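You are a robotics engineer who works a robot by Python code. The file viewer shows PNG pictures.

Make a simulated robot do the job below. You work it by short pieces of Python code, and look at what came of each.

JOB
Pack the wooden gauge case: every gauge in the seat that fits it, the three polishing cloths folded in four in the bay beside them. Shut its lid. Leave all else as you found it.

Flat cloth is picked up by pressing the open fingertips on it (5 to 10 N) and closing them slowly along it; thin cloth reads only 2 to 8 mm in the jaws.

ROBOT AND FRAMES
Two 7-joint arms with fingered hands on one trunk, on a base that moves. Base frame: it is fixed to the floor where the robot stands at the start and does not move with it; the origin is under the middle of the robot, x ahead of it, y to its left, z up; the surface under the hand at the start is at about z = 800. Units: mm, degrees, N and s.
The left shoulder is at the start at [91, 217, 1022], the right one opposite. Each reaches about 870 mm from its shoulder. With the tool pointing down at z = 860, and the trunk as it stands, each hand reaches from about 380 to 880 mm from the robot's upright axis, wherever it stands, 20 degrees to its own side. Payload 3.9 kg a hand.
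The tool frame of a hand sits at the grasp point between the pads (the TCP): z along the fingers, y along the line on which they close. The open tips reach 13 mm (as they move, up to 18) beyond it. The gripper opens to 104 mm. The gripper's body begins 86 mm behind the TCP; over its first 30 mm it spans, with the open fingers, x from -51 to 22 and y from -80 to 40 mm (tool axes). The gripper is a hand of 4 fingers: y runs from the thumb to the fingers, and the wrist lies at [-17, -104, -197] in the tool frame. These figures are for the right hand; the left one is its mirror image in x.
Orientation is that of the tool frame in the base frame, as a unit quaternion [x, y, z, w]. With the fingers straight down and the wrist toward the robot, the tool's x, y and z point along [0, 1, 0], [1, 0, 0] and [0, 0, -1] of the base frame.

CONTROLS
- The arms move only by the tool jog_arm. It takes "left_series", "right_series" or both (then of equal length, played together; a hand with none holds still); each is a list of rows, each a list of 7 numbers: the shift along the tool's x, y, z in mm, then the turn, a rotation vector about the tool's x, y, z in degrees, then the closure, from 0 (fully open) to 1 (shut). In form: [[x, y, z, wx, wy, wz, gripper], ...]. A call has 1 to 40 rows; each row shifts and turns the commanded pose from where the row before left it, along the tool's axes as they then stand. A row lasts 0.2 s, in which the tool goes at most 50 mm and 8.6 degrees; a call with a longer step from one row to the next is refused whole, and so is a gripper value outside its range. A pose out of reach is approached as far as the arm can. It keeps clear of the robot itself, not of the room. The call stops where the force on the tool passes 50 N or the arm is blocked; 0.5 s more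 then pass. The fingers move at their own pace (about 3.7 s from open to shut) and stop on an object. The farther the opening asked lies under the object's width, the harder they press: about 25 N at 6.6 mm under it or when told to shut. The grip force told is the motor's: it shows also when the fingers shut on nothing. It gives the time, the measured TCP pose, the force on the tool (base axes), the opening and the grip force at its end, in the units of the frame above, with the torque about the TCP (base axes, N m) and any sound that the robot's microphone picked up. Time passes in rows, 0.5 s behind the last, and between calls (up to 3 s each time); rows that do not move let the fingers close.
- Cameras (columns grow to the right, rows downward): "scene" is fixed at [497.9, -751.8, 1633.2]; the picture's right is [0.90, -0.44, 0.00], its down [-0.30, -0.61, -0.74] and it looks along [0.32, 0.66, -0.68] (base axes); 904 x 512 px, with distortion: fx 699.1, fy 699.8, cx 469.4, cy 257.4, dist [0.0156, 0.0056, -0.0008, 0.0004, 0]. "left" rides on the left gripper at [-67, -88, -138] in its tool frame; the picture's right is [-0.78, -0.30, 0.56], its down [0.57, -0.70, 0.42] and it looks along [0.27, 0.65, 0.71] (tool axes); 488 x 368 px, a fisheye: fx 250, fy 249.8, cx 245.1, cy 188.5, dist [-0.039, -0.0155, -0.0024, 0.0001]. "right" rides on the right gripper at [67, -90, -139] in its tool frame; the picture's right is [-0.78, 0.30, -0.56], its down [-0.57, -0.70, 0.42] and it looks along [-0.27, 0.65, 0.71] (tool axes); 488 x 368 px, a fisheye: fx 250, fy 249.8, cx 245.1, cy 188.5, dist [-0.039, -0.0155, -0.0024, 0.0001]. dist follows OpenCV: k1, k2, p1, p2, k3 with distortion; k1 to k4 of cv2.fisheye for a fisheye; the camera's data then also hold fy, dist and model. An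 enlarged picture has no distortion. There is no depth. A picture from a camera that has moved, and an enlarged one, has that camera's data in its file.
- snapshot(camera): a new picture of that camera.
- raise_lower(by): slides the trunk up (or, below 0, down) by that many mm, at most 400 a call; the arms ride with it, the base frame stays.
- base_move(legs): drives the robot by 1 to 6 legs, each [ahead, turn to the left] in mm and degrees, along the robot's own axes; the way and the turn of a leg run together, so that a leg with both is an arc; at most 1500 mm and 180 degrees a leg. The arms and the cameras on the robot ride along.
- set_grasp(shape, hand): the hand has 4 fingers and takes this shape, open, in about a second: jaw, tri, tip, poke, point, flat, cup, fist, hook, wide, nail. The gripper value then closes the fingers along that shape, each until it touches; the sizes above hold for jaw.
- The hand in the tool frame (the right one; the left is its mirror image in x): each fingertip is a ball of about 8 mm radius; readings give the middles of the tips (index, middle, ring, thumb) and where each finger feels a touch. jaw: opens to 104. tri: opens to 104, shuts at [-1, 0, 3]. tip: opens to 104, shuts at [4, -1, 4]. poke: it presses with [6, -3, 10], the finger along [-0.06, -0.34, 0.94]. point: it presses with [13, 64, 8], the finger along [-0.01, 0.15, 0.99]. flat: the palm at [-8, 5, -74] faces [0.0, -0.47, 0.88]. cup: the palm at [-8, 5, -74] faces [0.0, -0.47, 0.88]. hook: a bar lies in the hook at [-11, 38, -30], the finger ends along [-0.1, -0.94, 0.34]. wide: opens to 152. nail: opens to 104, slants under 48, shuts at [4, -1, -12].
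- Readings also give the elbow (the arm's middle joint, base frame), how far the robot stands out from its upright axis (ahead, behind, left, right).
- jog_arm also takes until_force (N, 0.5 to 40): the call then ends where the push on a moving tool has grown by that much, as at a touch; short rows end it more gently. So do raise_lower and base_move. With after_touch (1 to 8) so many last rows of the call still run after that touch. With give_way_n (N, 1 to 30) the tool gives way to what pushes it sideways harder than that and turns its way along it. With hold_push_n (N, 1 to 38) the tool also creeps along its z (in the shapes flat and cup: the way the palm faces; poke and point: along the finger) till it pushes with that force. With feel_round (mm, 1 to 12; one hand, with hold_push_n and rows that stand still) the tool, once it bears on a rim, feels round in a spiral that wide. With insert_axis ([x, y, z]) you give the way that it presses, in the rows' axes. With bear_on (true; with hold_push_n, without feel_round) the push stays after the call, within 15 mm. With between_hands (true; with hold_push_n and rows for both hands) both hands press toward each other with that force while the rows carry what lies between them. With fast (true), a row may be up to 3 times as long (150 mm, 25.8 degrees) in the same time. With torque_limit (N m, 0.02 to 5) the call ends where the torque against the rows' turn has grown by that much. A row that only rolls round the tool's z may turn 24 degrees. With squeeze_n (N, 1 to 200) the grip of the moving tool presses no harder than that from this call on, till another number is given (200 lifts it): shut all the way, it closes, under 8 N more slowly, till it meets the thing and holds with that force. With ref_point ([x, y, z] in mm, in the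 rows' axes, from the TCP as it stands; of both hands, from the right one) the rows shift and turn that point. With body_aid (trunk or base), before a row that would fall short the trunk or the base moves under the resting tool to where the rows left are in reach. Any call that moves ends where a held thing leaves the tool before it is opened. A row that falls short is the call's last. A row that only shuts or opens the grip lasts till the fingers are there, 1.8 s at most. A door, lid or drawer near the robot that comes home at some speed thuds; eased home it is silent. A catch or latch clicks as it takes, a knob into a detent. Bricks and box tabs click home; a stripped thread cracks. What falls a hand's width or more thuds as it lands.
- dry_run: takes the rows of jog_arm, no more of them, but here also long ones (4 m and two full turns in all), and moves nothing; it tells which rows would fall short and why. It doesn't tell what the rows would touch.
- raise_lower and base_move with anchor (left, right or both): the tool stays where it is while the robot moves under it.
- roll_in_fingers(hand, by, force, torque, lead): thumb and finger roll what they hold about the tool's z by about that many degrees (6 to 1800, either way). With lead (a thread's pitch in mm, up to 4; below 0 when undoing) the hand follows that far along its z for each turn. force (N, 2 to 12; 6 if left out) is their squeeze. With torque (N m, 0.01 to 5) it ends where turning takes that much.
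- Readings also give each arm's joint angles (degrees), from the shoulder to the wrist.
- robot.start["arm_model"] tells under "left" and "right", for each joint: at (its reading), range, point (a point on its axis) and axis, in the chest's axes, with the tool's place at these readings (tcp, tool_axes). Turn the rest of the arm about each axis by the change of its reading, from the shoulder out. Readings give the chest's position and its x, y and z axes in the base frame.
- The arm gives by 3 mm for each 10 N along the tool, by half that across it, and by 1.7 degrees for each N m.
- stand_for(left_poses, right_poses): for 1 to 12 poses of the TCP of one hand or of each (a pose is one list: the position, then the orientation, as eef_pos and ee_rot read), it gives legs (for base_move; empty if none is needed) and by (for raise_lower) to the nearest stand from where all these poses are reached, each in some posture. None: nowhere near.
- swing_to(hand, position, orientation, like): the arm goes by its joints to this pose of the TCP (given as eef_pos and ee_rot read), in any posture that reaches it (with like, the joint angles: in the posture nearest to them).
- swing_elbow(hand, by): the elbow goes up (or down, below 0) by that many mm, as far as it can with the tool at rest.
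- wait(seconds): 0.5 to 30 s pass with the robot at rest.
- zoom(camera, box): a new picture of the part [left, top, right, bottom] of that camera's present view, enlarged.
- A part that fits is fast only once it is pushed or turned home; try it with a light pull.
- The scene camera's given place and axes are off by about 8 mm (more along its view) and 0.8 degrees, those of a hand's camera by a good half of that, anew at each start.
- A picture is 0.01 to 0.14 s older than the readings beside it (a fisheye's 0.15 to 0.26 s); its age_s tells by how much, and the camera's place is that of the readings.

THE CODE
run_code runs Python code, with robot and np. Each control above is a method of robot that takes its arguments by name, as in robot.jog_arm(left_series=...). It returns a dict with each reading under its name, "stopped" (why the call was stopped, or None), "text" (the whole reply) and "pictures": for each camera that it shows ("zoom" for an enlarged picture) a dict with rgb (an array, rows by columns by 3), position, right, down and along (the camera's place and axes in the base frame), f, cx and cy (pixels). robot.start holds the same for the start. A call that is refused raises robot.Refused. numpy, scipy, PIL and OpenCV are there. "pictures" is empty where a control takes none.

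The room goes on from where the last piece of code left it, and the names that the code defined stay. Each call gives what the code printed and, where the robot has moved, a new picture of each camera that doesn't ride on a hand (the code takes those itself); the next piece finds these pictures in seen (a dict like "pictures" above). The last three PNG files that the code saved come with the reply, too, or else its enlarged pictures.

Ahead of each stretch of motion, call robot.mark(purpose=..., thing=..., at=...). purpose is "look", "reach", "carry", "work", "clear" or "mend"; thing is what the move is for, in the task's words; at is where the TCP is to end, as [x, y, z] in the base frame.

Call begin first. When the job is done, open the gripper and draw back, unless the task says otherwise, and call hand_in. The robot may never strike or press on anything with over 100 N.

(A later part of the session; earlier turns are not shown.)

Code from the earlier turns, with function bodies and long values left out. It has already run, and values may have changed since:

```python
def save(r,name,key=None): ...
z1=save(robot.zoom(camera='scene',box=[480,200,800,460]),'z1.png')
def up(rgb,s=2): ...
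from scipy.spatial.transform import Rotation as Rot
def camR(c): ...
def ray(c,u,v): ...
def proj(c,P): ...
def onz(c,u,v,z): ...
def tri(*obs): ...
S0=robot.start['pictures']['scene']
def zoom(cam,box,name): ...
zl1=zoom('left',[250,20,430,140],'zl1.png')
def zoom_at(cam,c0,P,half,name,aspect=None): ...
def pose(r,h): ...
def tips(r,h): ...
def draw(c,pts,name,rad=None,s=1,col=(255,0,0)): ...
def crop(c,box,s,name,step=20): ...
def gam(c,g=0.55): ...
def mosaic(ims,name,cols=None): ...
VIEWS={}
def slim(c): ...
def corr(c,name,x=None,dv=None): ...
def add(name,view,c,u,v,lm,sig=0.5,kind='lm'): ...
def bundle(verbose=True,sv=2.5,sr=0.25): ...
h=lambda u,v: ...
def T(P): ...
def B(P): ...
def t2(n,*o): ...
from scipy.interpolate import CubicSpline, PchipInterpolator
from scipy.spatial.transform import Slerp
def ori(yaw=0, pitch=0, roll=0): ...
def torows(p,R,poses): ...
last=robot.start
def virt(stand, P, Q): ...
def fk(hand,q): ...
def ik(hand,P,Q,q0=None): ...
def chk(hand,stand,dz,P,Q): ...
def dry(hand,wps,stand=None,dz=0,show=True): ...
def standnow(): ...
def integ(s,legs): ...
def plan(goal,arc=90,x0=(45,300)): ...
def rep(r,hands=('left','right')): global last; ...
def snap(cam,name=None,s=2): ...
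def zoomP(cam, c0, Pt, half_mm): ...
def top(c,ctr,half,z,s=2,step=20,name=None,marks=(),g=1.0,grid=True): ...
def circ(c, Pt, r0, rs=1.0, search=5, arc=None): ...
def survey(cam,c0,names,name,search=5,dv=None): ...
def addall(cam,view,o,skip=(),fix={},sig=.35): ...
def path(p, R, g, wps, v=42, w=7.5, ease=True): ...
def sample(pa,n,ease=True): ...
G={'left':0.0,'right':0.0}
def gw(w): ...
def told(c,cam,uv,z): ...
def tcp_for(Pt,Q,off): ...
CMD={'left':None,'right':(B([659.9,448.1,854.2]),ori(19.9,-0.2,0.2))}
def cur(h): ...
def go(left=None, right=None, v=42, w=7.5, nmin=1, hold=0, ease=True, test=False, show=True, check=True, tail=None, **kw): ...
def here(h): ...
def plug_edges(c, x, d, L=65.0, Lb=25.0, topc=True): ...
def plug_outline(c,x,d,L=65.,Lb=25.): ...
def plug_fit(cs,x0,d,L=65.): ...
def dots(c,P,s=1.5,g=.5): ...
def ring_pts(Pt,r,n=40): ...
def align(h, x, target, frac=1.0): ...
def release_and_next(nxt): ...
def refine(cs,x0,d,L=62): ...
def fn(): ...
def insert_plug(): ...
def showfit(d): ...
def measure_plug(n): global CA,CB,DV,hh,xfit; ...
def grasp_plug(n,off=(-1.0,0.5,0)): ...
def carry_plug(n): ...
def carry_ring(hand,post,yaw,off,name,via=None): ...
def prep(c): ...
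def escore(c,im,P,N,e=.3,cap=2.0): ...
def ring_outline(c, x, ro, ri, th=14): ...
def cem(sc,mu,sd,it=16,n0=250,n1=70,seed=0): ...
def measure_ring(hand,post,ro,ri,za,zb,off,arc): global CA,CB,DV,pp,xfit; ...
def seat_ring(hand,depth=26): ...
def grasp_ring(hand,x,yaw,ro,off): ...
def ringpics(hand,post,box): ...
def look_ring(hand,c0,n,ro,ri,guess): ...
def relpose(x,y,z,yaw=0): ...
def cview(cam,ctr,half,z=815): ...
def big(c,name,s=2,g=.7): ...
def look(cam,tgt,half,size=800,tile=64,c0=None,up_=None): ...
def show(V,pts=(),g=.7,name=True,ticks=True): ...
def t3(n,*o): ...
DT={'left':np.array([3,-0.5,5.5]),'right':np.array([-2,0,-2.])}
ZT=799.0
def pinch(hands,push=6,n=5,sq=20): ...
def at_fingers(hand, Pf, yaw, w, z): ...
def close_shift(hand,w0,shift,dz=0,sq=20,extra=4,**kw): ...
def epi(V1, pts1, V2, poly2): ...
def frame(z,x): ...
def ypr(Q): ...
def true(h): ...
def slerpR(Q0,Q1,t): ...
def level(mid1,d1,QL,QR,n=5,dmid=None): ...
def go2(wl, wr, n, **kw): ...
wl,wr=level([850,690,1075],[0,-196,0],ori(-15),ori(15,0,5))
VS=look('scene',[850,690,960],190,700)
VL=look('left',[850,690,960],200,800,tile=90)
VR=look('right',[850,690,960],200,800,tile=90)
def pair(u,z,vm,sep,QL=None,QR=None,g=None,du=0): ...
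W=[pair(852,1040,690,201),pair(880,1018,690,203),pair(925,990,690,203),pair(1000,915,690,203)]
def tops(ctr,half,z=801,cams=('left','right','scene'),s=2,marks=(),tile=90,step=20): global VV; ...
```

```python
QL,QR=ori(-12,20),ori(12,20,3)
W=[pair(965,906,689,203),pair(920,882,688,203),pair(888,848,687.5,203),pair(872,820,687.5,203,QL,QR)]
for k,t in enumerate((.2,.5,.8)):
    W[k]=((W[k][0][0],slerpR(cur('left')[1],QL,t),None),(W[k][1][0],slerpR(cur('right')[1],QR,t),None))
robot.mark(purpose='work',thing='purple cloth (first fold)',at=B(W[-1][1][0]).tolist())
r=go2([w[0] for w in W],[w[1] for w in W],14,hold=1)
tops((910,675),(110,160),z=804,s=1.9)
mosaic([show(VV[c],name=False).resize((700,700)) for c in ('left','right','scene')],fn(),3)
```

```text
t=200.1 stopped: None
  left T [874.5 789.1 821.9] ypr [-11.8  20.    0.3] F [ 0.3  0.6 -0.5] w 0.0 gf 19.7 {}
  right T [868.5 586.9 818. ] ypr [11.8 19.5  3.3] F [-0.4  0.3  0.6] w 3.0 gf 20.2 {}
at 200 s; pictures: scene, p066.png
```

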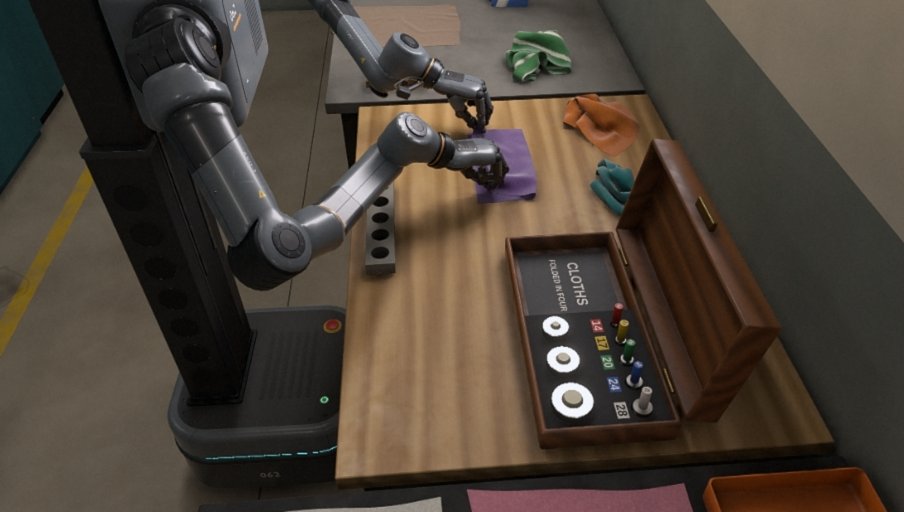

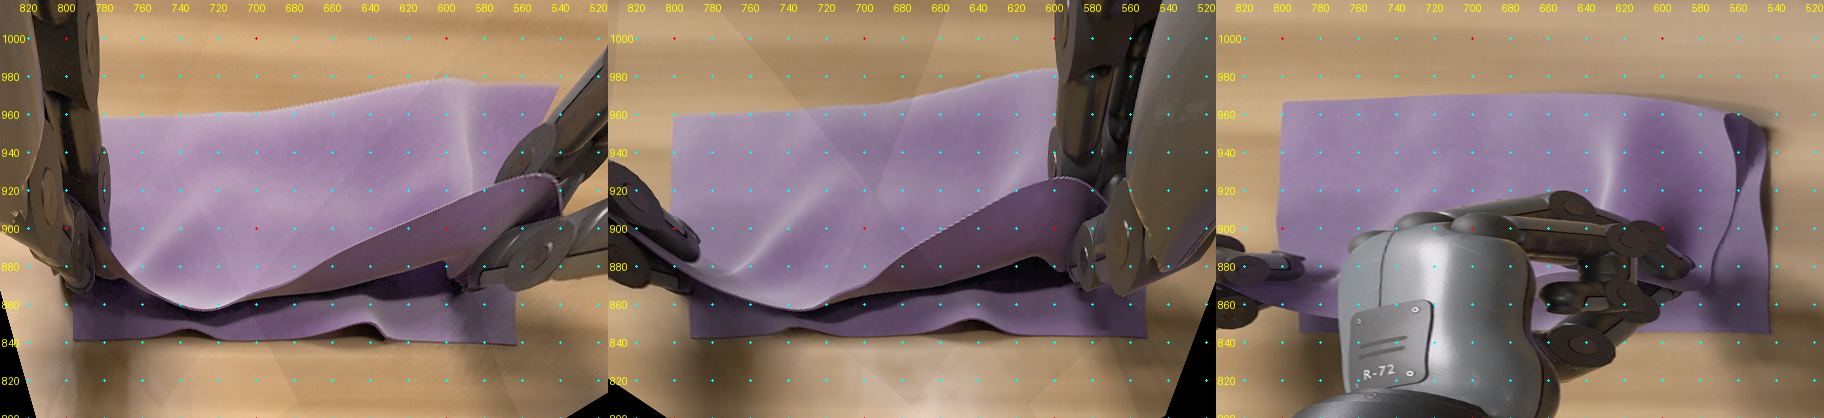

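```python
pl,pr=here('left'),here('right')
robot.mark(purpose='clear',thing='purple cloth',at=B(pr+[-40,0,70]).tolist())
go2([(pl+[0,0,3],None,gw(22))],[(pr+[0,0,3],None,gw(22))],4)
go2([(pl+[-18,0,9],None,gw(26)),(pl+[-42,3,22],None,None),(np.array([840,850,930.]),ori(-25,0),gw(50))],
    [(pr+[-18,0,9],None,gw(26)),(pr+[-42,0,22],None,None),(np.array([860,590,915.]),ori(45,0),gw(70))],13,hold=1)
tops((905,675),(110,160),z=804,s=1.9)
```

```text
t=202.6 stopped: None
  left T [874.8 789.  824.8] ypr [-11.8  20.    0.4] F [ 0.2  0.2 -0.4] w 19.6 gf 0.2 {}
  right T [869.2 586.7 821.2] ypr [11.8 19.5  3.3] F [-0.6  0.2  0.3] w 20.7 gf 0.1 {}
t=205.6 stopped: None
  left T [839.4 850.1 929.3] ypr [-24.9   0.3   0. ] F [0.2 0.1 0. ] w 48.1 gf 0.0 {}
  right T [859.1 591.2 915.8] ypr [45.2 -0.2  0.4] F [ 0.   0.5 -0.2] w 70.7 gf 0.1 {}
at 206 s; pictures: scene, p068.png
```

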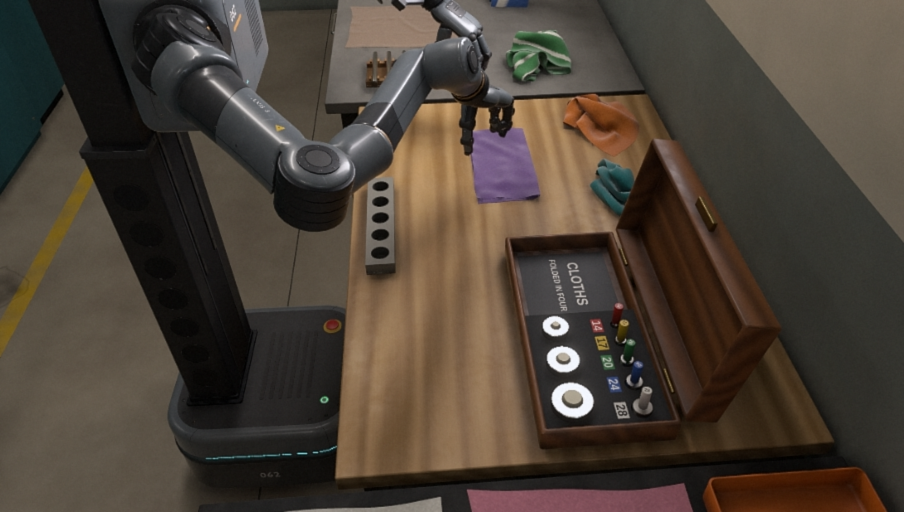

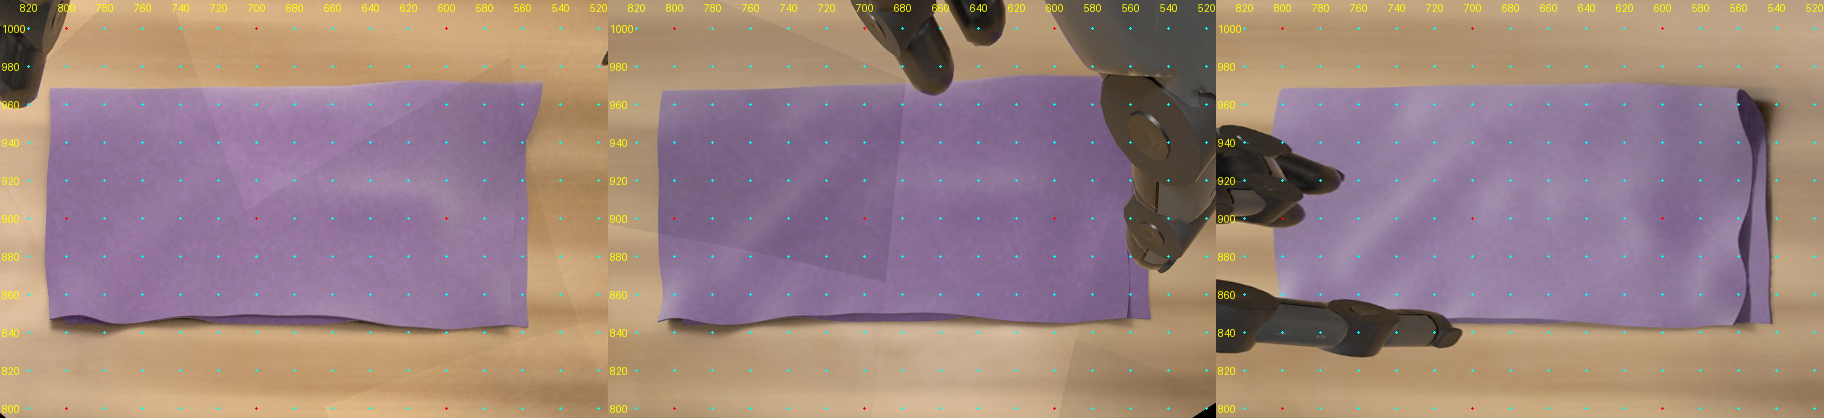

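```python
P=np.array([908,678,ZT+14+4])+DT['right'];Q=ori(90)
robot.mark(purpose='reach',thing='middle of the purple cloth',at=B(P).tolist())
rep(robot.set_grasp(shape='jaw',hand='right'),('right',));G['right']=0.
go(right=[(P+[-5,-10,50],ori(80),gw(92)),(P+[0,0,12],Q,gw(88))],v=25)
r=go(right=[(P+[0,0,-10],None,None)],v=3,ease=False,until_force=3,check=False)
def slow_close(hand,w1,push=8,step=4,sq=20,extra=0,pre=3):
    for attempt in range(6):
        w0=104*(1-G[hand]);n=max(1,int(np.ceil((w0-w1)/step)))
        rows=[[0]*6+[G[hand]]]*(pre if attempt==0 else 0)+[[0]*6+[gw(w0+(w1-w0)*(k+1)/n)] for k in range(n)]+[[0]*6+[gw(w1)]]*extra
        r=robot.jog_arm(**{hand+'_series':rows},hold_push_n=push,squeeze_n=sq);rep(r,(hand,));CMD[hand]=None
        if r['stopped'] and 'held thing' in r['stopped']: G[hand]=gw(max(w1,r[hand+'_width']))
        else: G[hand]=gw(w1);break
    return r
r=slow_close('right',52);print(r['right_fingertips'])
def views(ctr,half,cams=('left','right','scene'),size=600,pts=()):
    global VV;VV={c:look(c,ctr,half,size) for c in cams}
    mosaic([show(VV[c],pts,name=False) for c in cams],fn(),len(cams))
views([905,678,815],120)
```

```text
t=206.5 stopped: None
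  right T [858.9 590.9 915.4] ypr [45.1 -0.2  0.4] F [-0.1  0.5 -0.2] w 101.4 gf 0.1 {}
t=208.4 stopped: None
  right T [905.2 678.5 827.4] ypr [89.8  0.2  0.3] F [0.  0.2 0.2] w 86.2 gf 0.1 {}
t=210.7 stopped: stopped in row 8 (right hand): the force on the tool changed by as much as was asked; the commanded pose now lies on the row's line, as far along as the tool got
  right T [904.7 679.1 808.7] ypr [90.2  0.3  0.3] F [-0.2  0.2  1.1] w 89.5 gf 0.1 {}
   stopped in row 8 (right hand) the force on the tool changed by as much as was asked; the commanded pose now lies on the row's line, as far along as the tool got
  > ["stopped in row 8 (right hand): the force on the tool changed by as much as was asked; the commanded pose now lies on the row's line, as far along as the tool got"]
t=215.4 stopped: None
  right T [905.  680.3 807.8] ypr [90.3  0.7  0.2] F [-0.6  2.1  8.1] w 31.8 gf 2.5 {'right_mean force': [-0.32, 0.43, 7.04]}
[[9.1, 23.1, 2.4], [-11.0, 24.4, 3.0], [-30.1, 20.5, -0.8], [1.4, -15.5, 1.2]]
at 216 s; pictures: scene, p069.png
```

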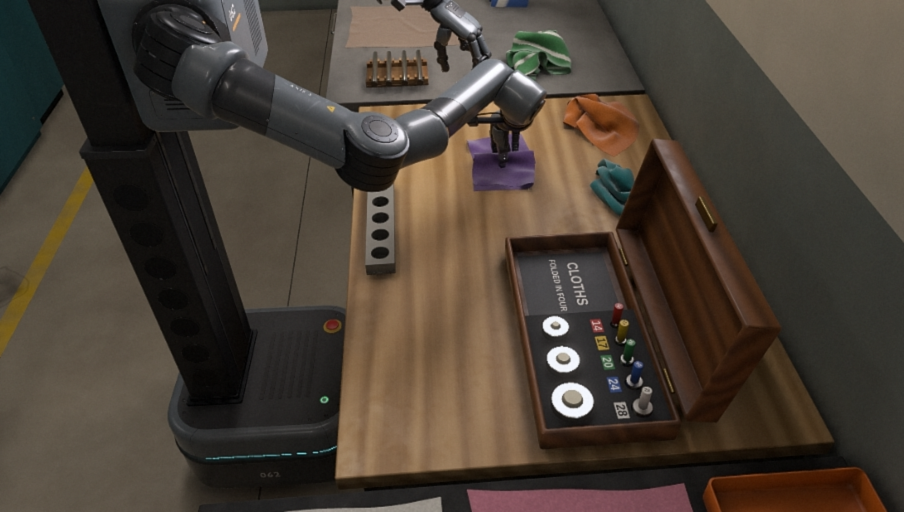

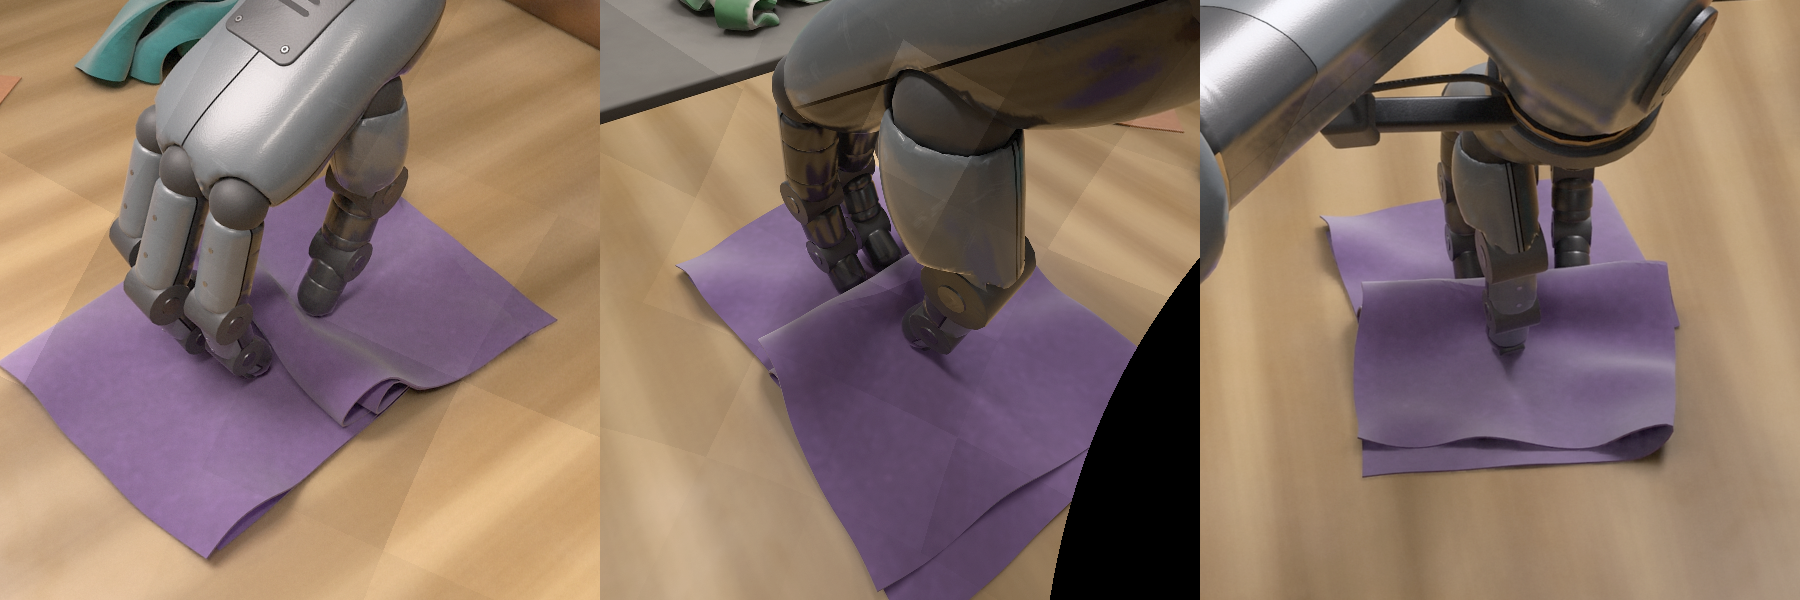

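```python
G['right']=gw(40)
r=slow_close('right',0,push=6,pre=0,extra=3);print(r['right_fingertips'])
views([905,678,815],110)
```

```text
t=219.3 stopped: None
  right T [904.8 678.8 808.3] ypr [90.3  0.3  0.2] F [-1.4  0.6  6.5] w 8.9 gf 20.3 {'right_mean force': [-0.45, 0.58, 5.88]}
[[7.8, 10.7, 3.0], [-10.3, 12.6, 2.2], [-30.2, 7.3, 0.0], [0.2, -4.0, 0.0]]
at 219 s; pictures: scene, p070.png
```

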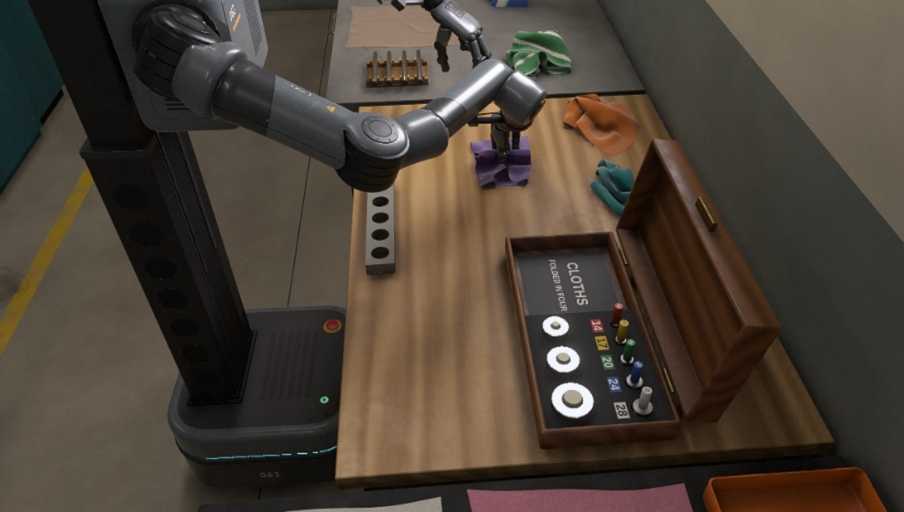

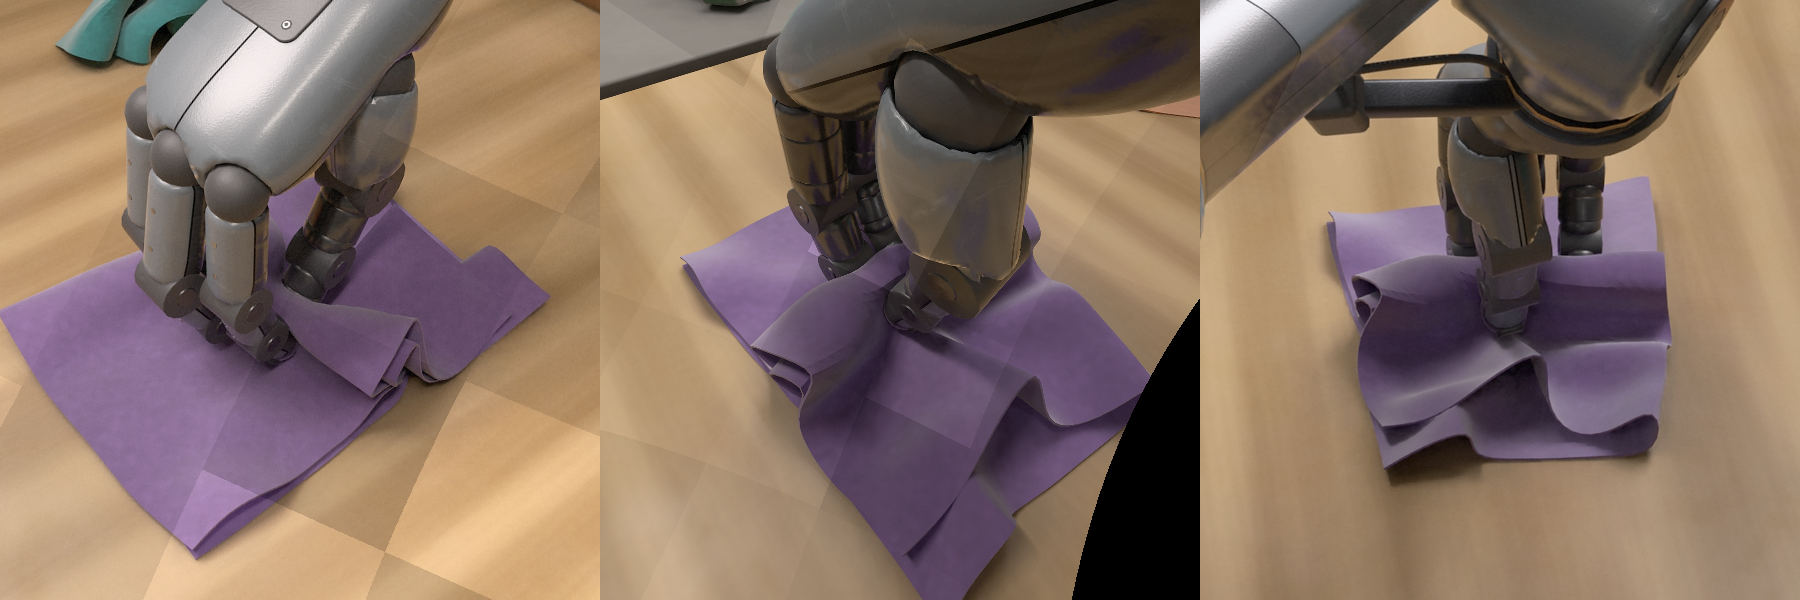

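```python
p0=here('right')
robot.mark(purpose='work',thing='purple cloth (second fold)',at=B(p0+[0,0,125]).tolist())
r=go(right=[(p0+[0,0,20],None,None),(p0+[0,0,125],None,None)],v=14,hold=2);print(r['right_fingertips'])
views([905,678,880],110)
```

```text
t=221.8 stopped: None
  right T [905.6 679.2 928.9] ypr [90.1  0.2  0.3] F [-0.2  0.2  0.1] w 7.0 gf 19.2 {'right_mean force': [-0.1, 0.37, 0.17]}
[[7.8, 10.7, 3.0], [-11.1, 12.1, 4.0], [-30.1, 7.0, -0.4], [0.5, -2.2, -0.1]]
at 222 s; pictures: scene, p071.png
```

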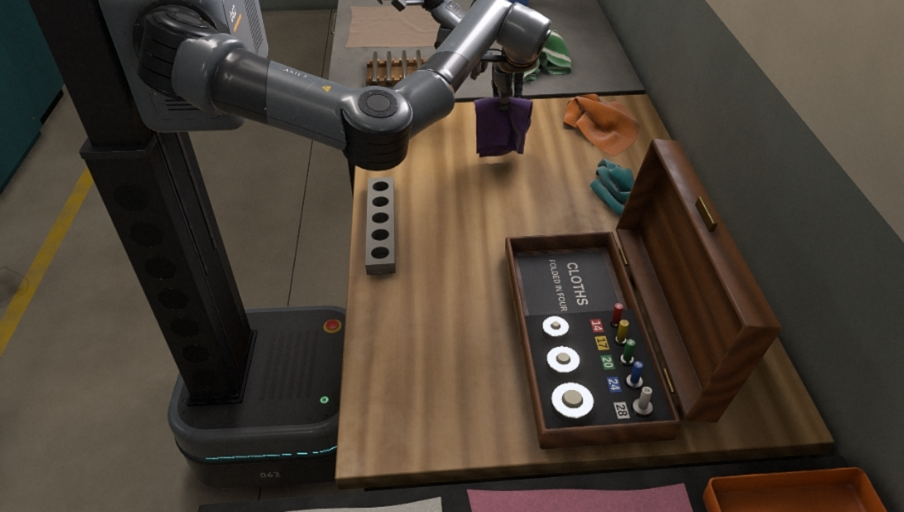

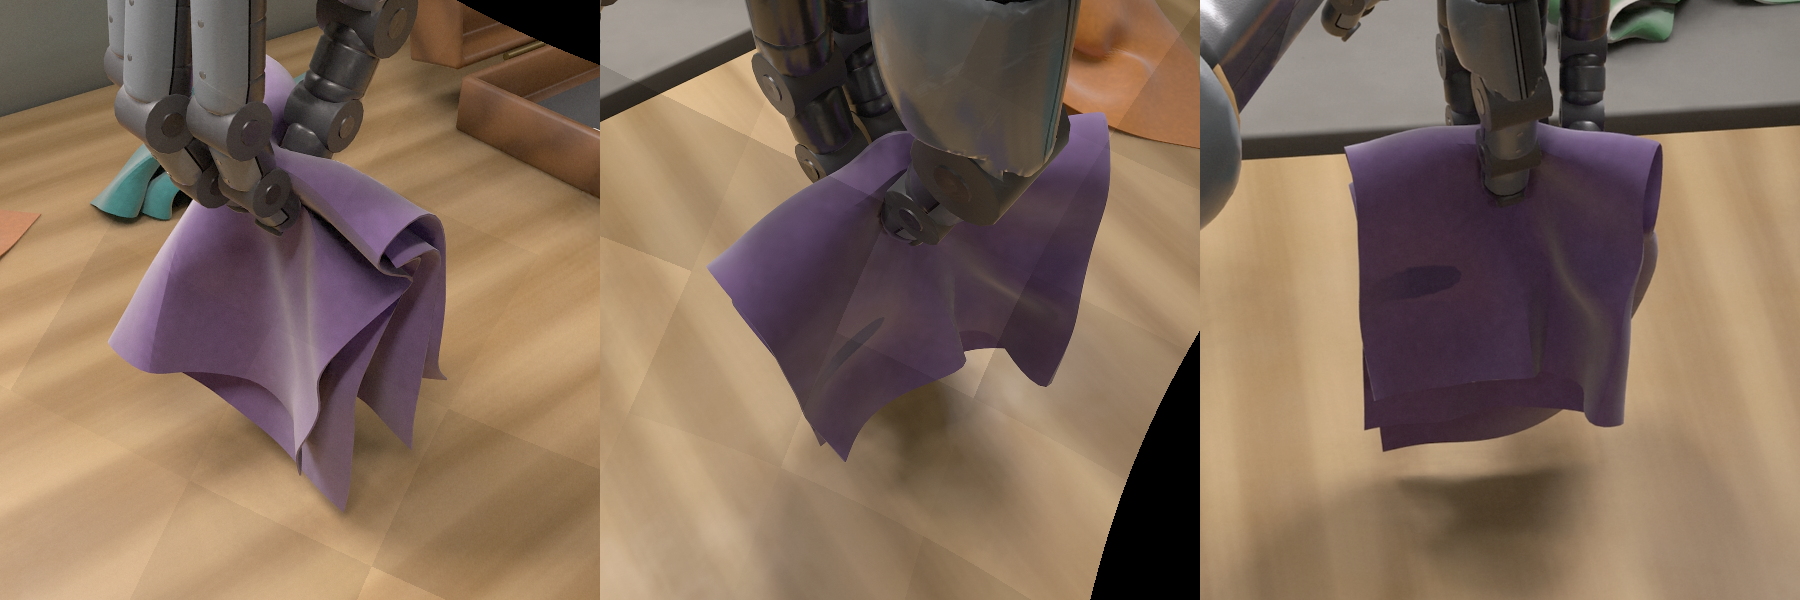

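```python
tc=true('right');print(tc)
t3('low corner',(VV['left'],347,512),(VV['scene'],183,450))
t3('thumb outer corner',(VV['right'],247,461),(VV['scene'],173,400))
t3('crease near',(VV['right'],107,267),(VV['scene'],145,147))
t3('far low',(VV['right'],447,385),(VV['scene'],412,425))
c=corr(z1,'scene')
for z in (803,806,809): print(z,T(onz(c,207,105,z)),T(onz(c,388,97,z)))
P,e=tri((c,215,108),(corr(zl1,'left',dv=VIEWS['L0']),48,389));print(T(P),e)
Vb=look('scene',[972,310,810],130,700);top(Vb,(972,310),120,805,3,20,name=fn(),g=.6)
```

```text
[907.6 679.2 930.9]
low corner [862.  689.6 809.2] [0.2 0.2]
thumb outer corner [855.9 646.5 861. ] [1.3 1.3]
crease near [850.8 687.6 943.1] [0.4 0.4]
far low [936.8 624.6 856.1] [1.9 1.9]
803 [897.7 396.3 803. ] [1061.8  392.   803. ]
806 [897.2 393.  806. ] [1060.7  388.7  806. ]
809 [896.6 389.7 809. ] [1059.5  385.5  809. ]
[903.5 377.7 822.3] [5.3 5.3]
at 222 s; pictures: p072.png
```

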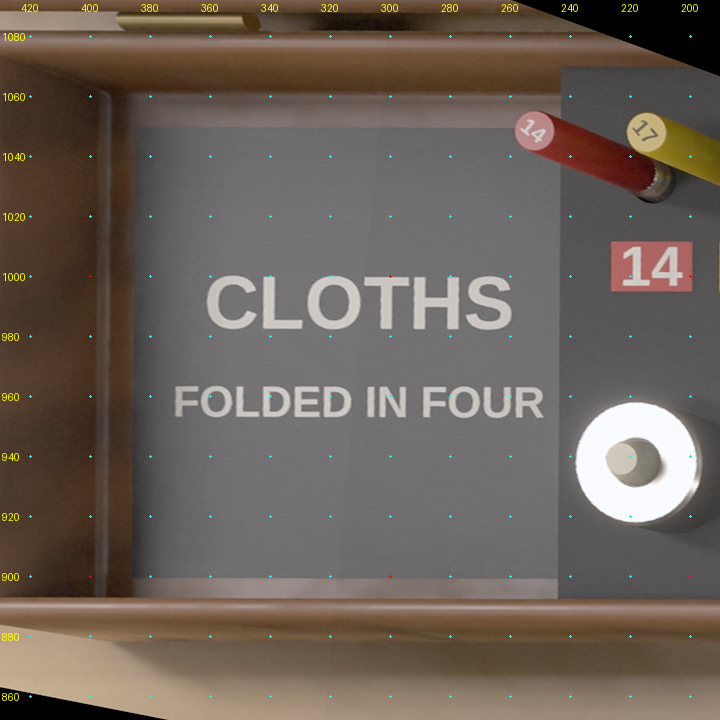

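```python
for a in [(297,474),(347,512),(412,447),(446,379)]:
    for b in [(247,461),(222,445)]:
        P,e=tri((VV['left'],*a),(VV['right'],*b))
        if e[0]<4: print(a,b,T(P),e,'scene px',proj(VV['scene'],P))
    for b in [(183,450),(165,430),(173,400),(166,343)]:
        P,e=tri((VV['left'],*a),(VV['scene'],*b))
        if e[0]<3: print('   S',a,b,T(P),e,'right px',proj(VV['right'],P))
big(look('left',[885,675,875],85,700),fn(),1.2)
```

```text
S (297, 474) (166, 343) [861.2 711.7 845.3] [2.9 2.9] right px [167.4 339.8]
   S (347, 512) (183, 450) [862.  689.6 809.2] [0.2 0.2] right px [209.9 406.6]
   S (347, 512) (165, 430) [856.6 693.6 816.8] [0.8 0.8] right px [192.6 401.4]
(412, 447) (247, 461) [860.9 656.2 822.6] [0.8 0.8] scene px [188.9 471.3]
(412, 447) (222, 445) [855.1 664.4 834. ] [0. 0.] scene px [170.2 434.5]
   S (412, 447) (183, 450) [858.8 660.7 828.8] [0.6 0.6] right px [236.  449.7]
   S (412, 447) (165, 430) [853.7 665.5 835.6] [0.4 0.4] right px [217.  443.7]
(446, 379) (247, 461) [857.5 647.4 857. ] [0.1 0.1] scene px [180.7 407.4]
(446, 379) (222, 445) [852.6 654.8 865.5] [0.8 0.8] scene px [164.6 377.5]
   S (446, 379) (173, 400) [855.3 649.4 859.3] [0.4 0.4] right px [238. 459.]
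at 222 s; pictures: p073.png
```

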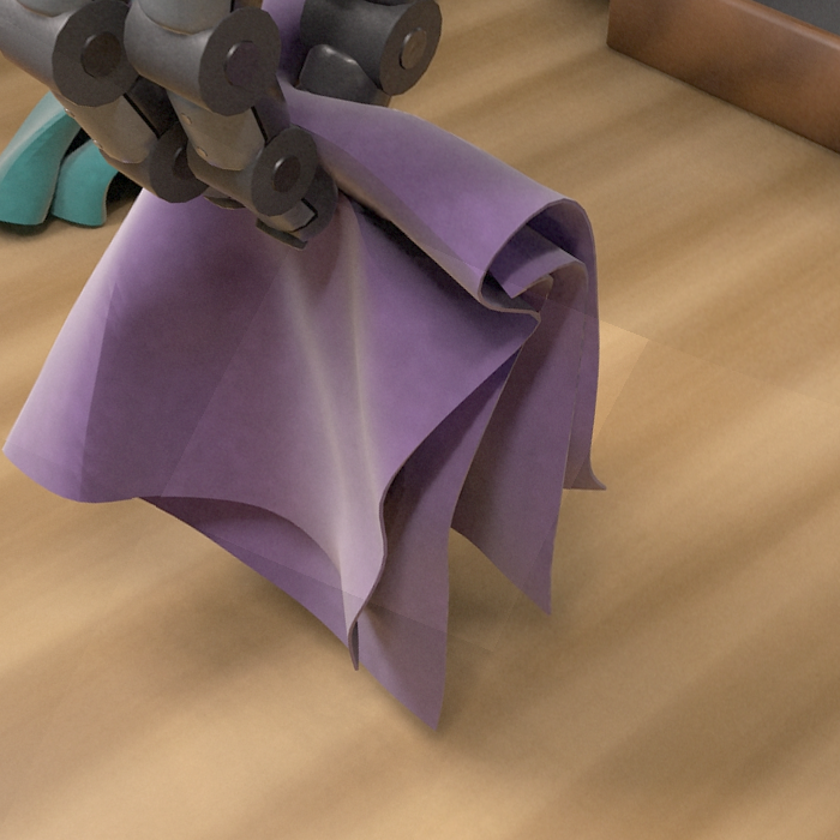

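```python
def tw(h,P,Q=None,g=None): return (np.array(P,float)+DT[h],Q,g)
robot.mark(purpose='carry',thing='purple cloth to the bay',at=B([1020,311,826]).tolist())
go(right=[tw('right',[860,560,960],ori(62)),tw('right',[825,400,955],ori(18)),tw('right',[835,315,935],ori(0))],v=34,w=6.5)
go(right=[tw('right',[900,311,918]),tw('right',[960,311,900]),tw('right',[992,311,876],ori(0,-5))],v=18)
views([960,311,845],120,cams=('right','scene'),size=700)
```

```text
t=225.3 stopped: None
  right T [832.5 314.6 934.1] ypr [-0.2 -0.1 -0.1] F [-0.3  0.1  0. ] w 7.0 gf 19.8 {}
t=227.6 stopped: None
  right T [989.4 310.5 874.9] ypr [-0.  -5.1 -0.1] F [-0.   0.3  0.1] w 6.7 gf 20.0 {}
at 228 s; pictures: scene, p074.png
```

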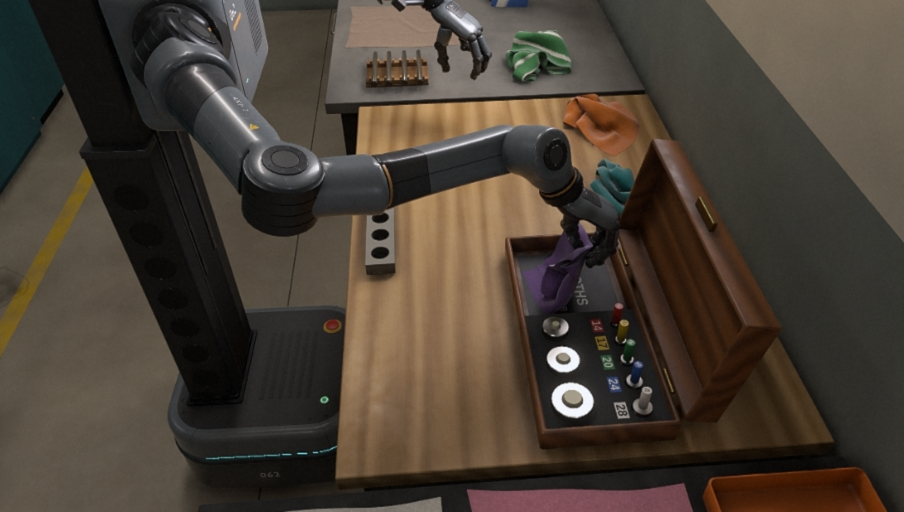

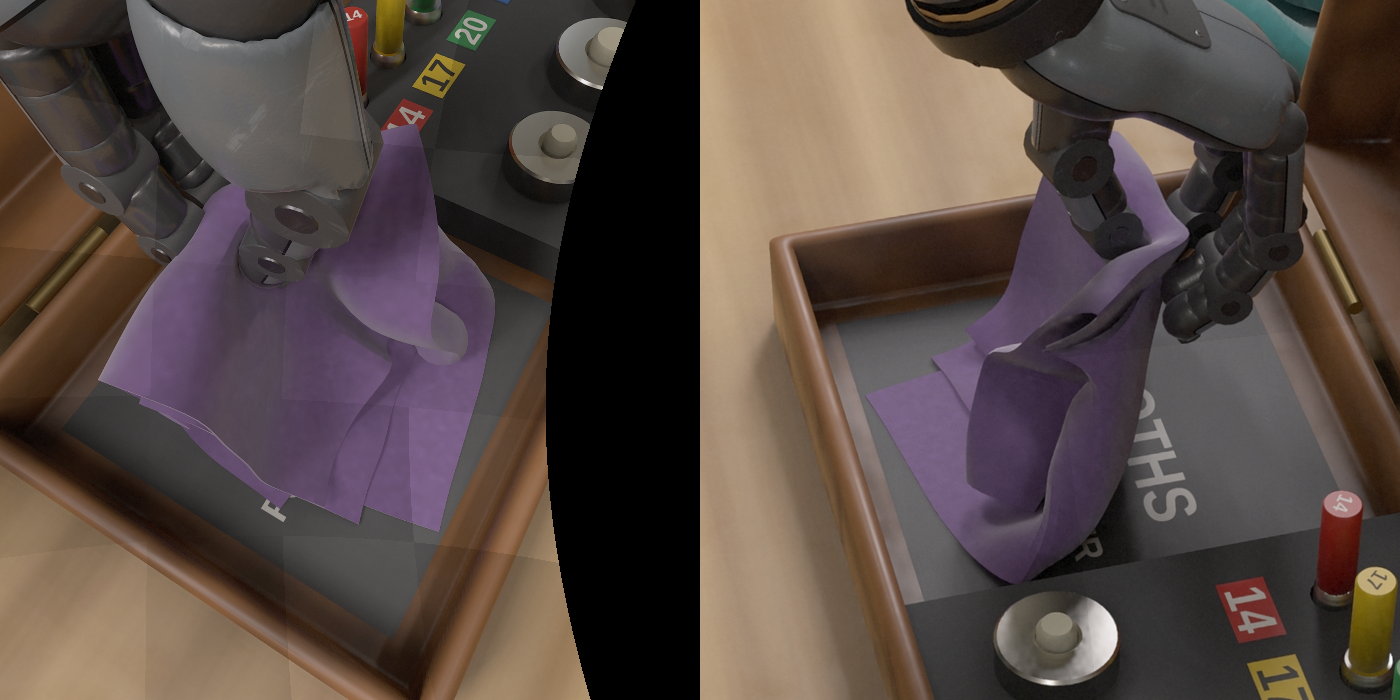

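```python
go(right=[tw('right',[1014,311,852],ori(0,-9)),tw('right',[1026,311,826],ori(0,-12))],v=12,hold=1)
views([975,311,825],120,cams=('right','scene'),size=700)
```

```text
t=229.3 stopped: None
  right T [1022.   310.3  831.9] ypr [ -0.4 -11.   -0.3] F [-8.   0.1 11. ] w 5.9 gf 20.7 {'right_touch': [None, [-11.6, 36.0, -8.7], None, None]}
at 229 s; pictures: scene, p075.png
```

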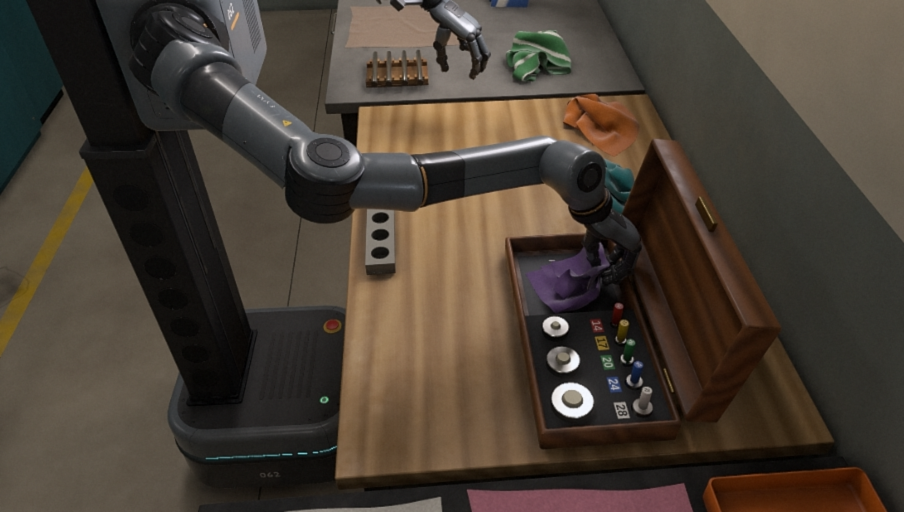

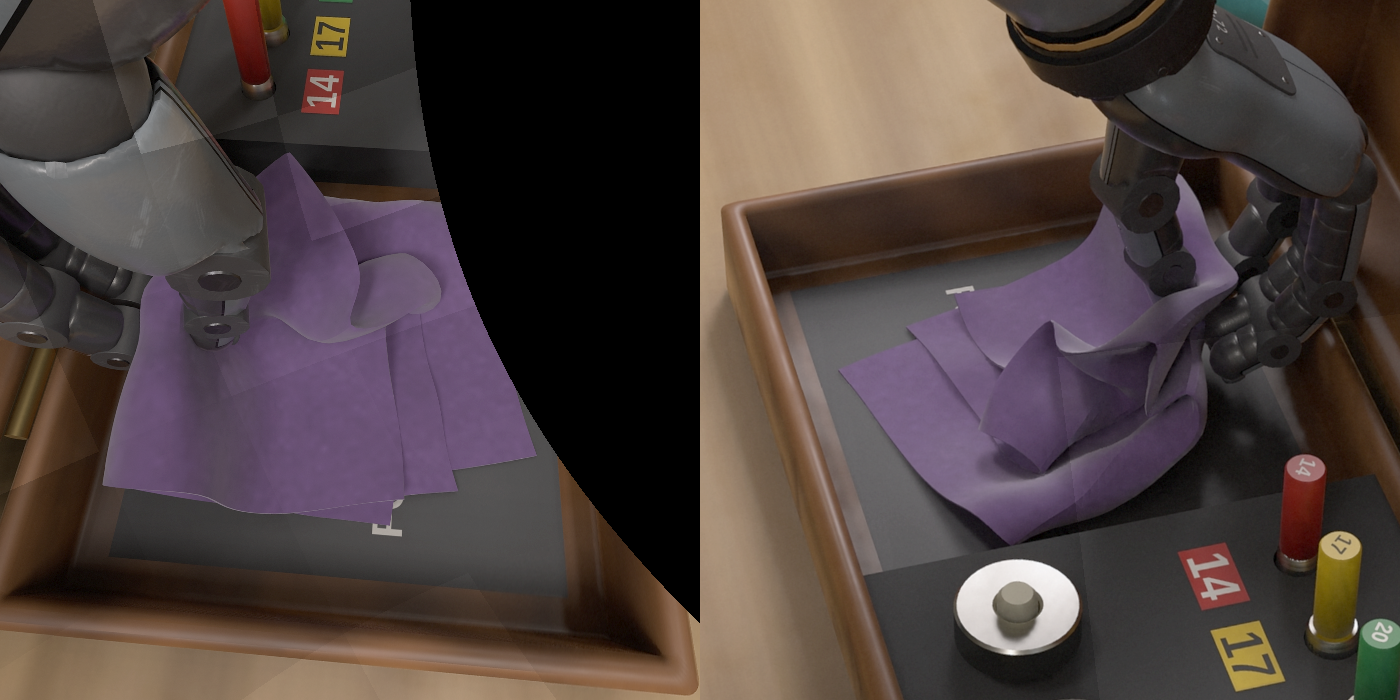

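```python
robot.mark(purpose='mend',thing='purple cloth (redo the second fold)',at=B([900,740,935]).tolist())
CMD['right']=None
go(right=[tw('right',[1008,311,850],ori(0,-8)),tw('right',[985,315,925],ori(3,0)),tw('right',[945,400,975],ori(30)),tw('right',[900,640,965],ori(80)),tw('right',[900,720,945],ori(90))],
   left=[tw('left',[830,900,950],ori(-35))],v=32,w=6.5,hold=2)
views([900,720,890],115)
oS=survey('scene',S0,['pS','pL'],fn(),3)
```

```text
t=233.9 stopped: None
  left T [832.4 899.1 951.2] ypr [-35.    0.3   0.3] F [ 0.5  0.2 -0.1] w 48.1 gf 0.0 {'left_mean force': [0.34, 0.1, -0.05]}
  right T [899.6 719.6 939.8] ypr [90.3  0.5  0.7] F [-0.1 -0.  -0.1] w 5.9 gf 20.0 {'right_mean force': [-0.1, 0.23, -0.13]}
pS [929.  185.3   4.9] d [-0.1  0.1]
pL [928.7  50.8  12. ] d [0.1 0.1]
at 234 s; pictures: scene, p076.png, p077.png
```

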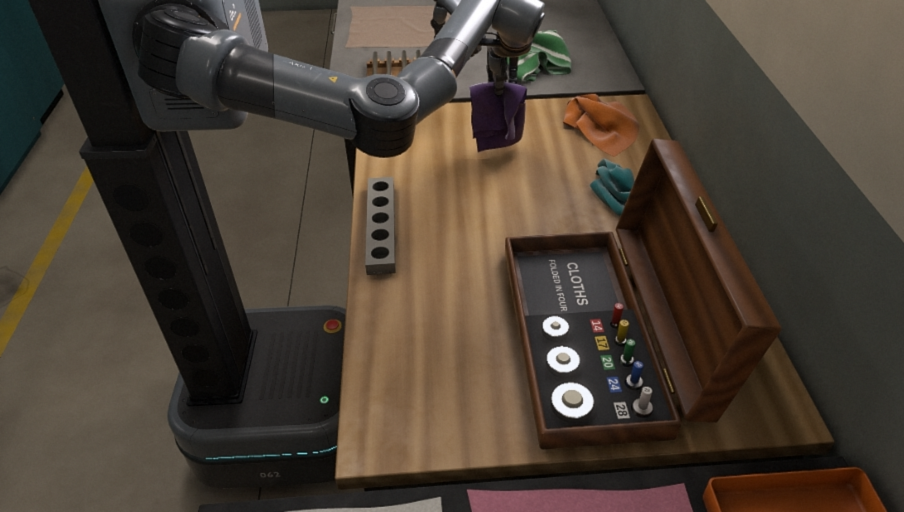

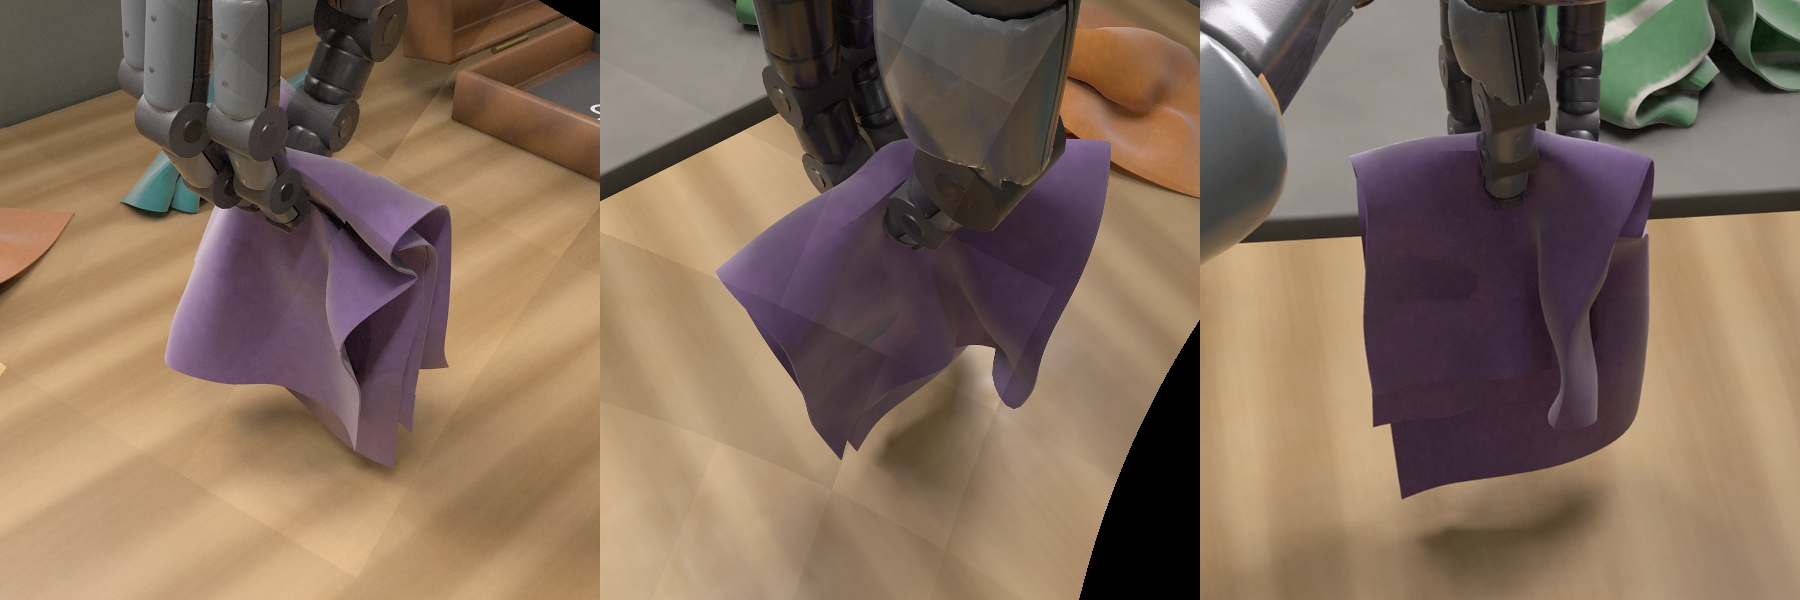

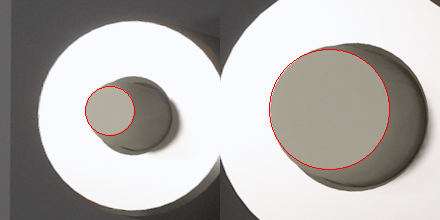

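```python
robot.mark(purpose='mend',thing='purple cloth (lay it down)',at=B([900,610,826]).tolist())
go(right=[tw('right',[900,708,915]),tw('right',[900,675,890]),tw('right',[900,635,855],ori(90,8)),tw('right',[900,605,826],ori(90,15))],v=18)
p0=here('right')
go(right=[(p0+[0,0,4],None,gw(26))],nmin=4)
go(right=[(p0+[0,-18,14],None,gw(34)),(p0+[0,-45,40],None,gw(44)),tw('right',[860,500,930],ori(50),gw(50))],v=22,hold=1)
views([905,660,815],115)
tops((905,660),(100,120),z=810,s=2.2)
```

```text
t=236.7 stopped: None
  right T [898.2 604.5 820.8] ypr [90.1 15.1  1.1] F [-0.2  0.7  1.3] w 5.9 gf 20.1 {}
t=238.1 stopped: None
  right T [898.2 604.5 824.1] ypr [90.1 15.   1. ] F [0.1 0.7 0. ] w 24.1 gf 0.1 {}
t=240.5 stopped: None
  right T [860.9 498.9 924.8] ypr [50.1 -0.4  0.9] F [ 0.1 -0.1  0.3] w 48.5 gf 0.0 {}
at 241 s; pictures: scene, p078.png, p079.png
```

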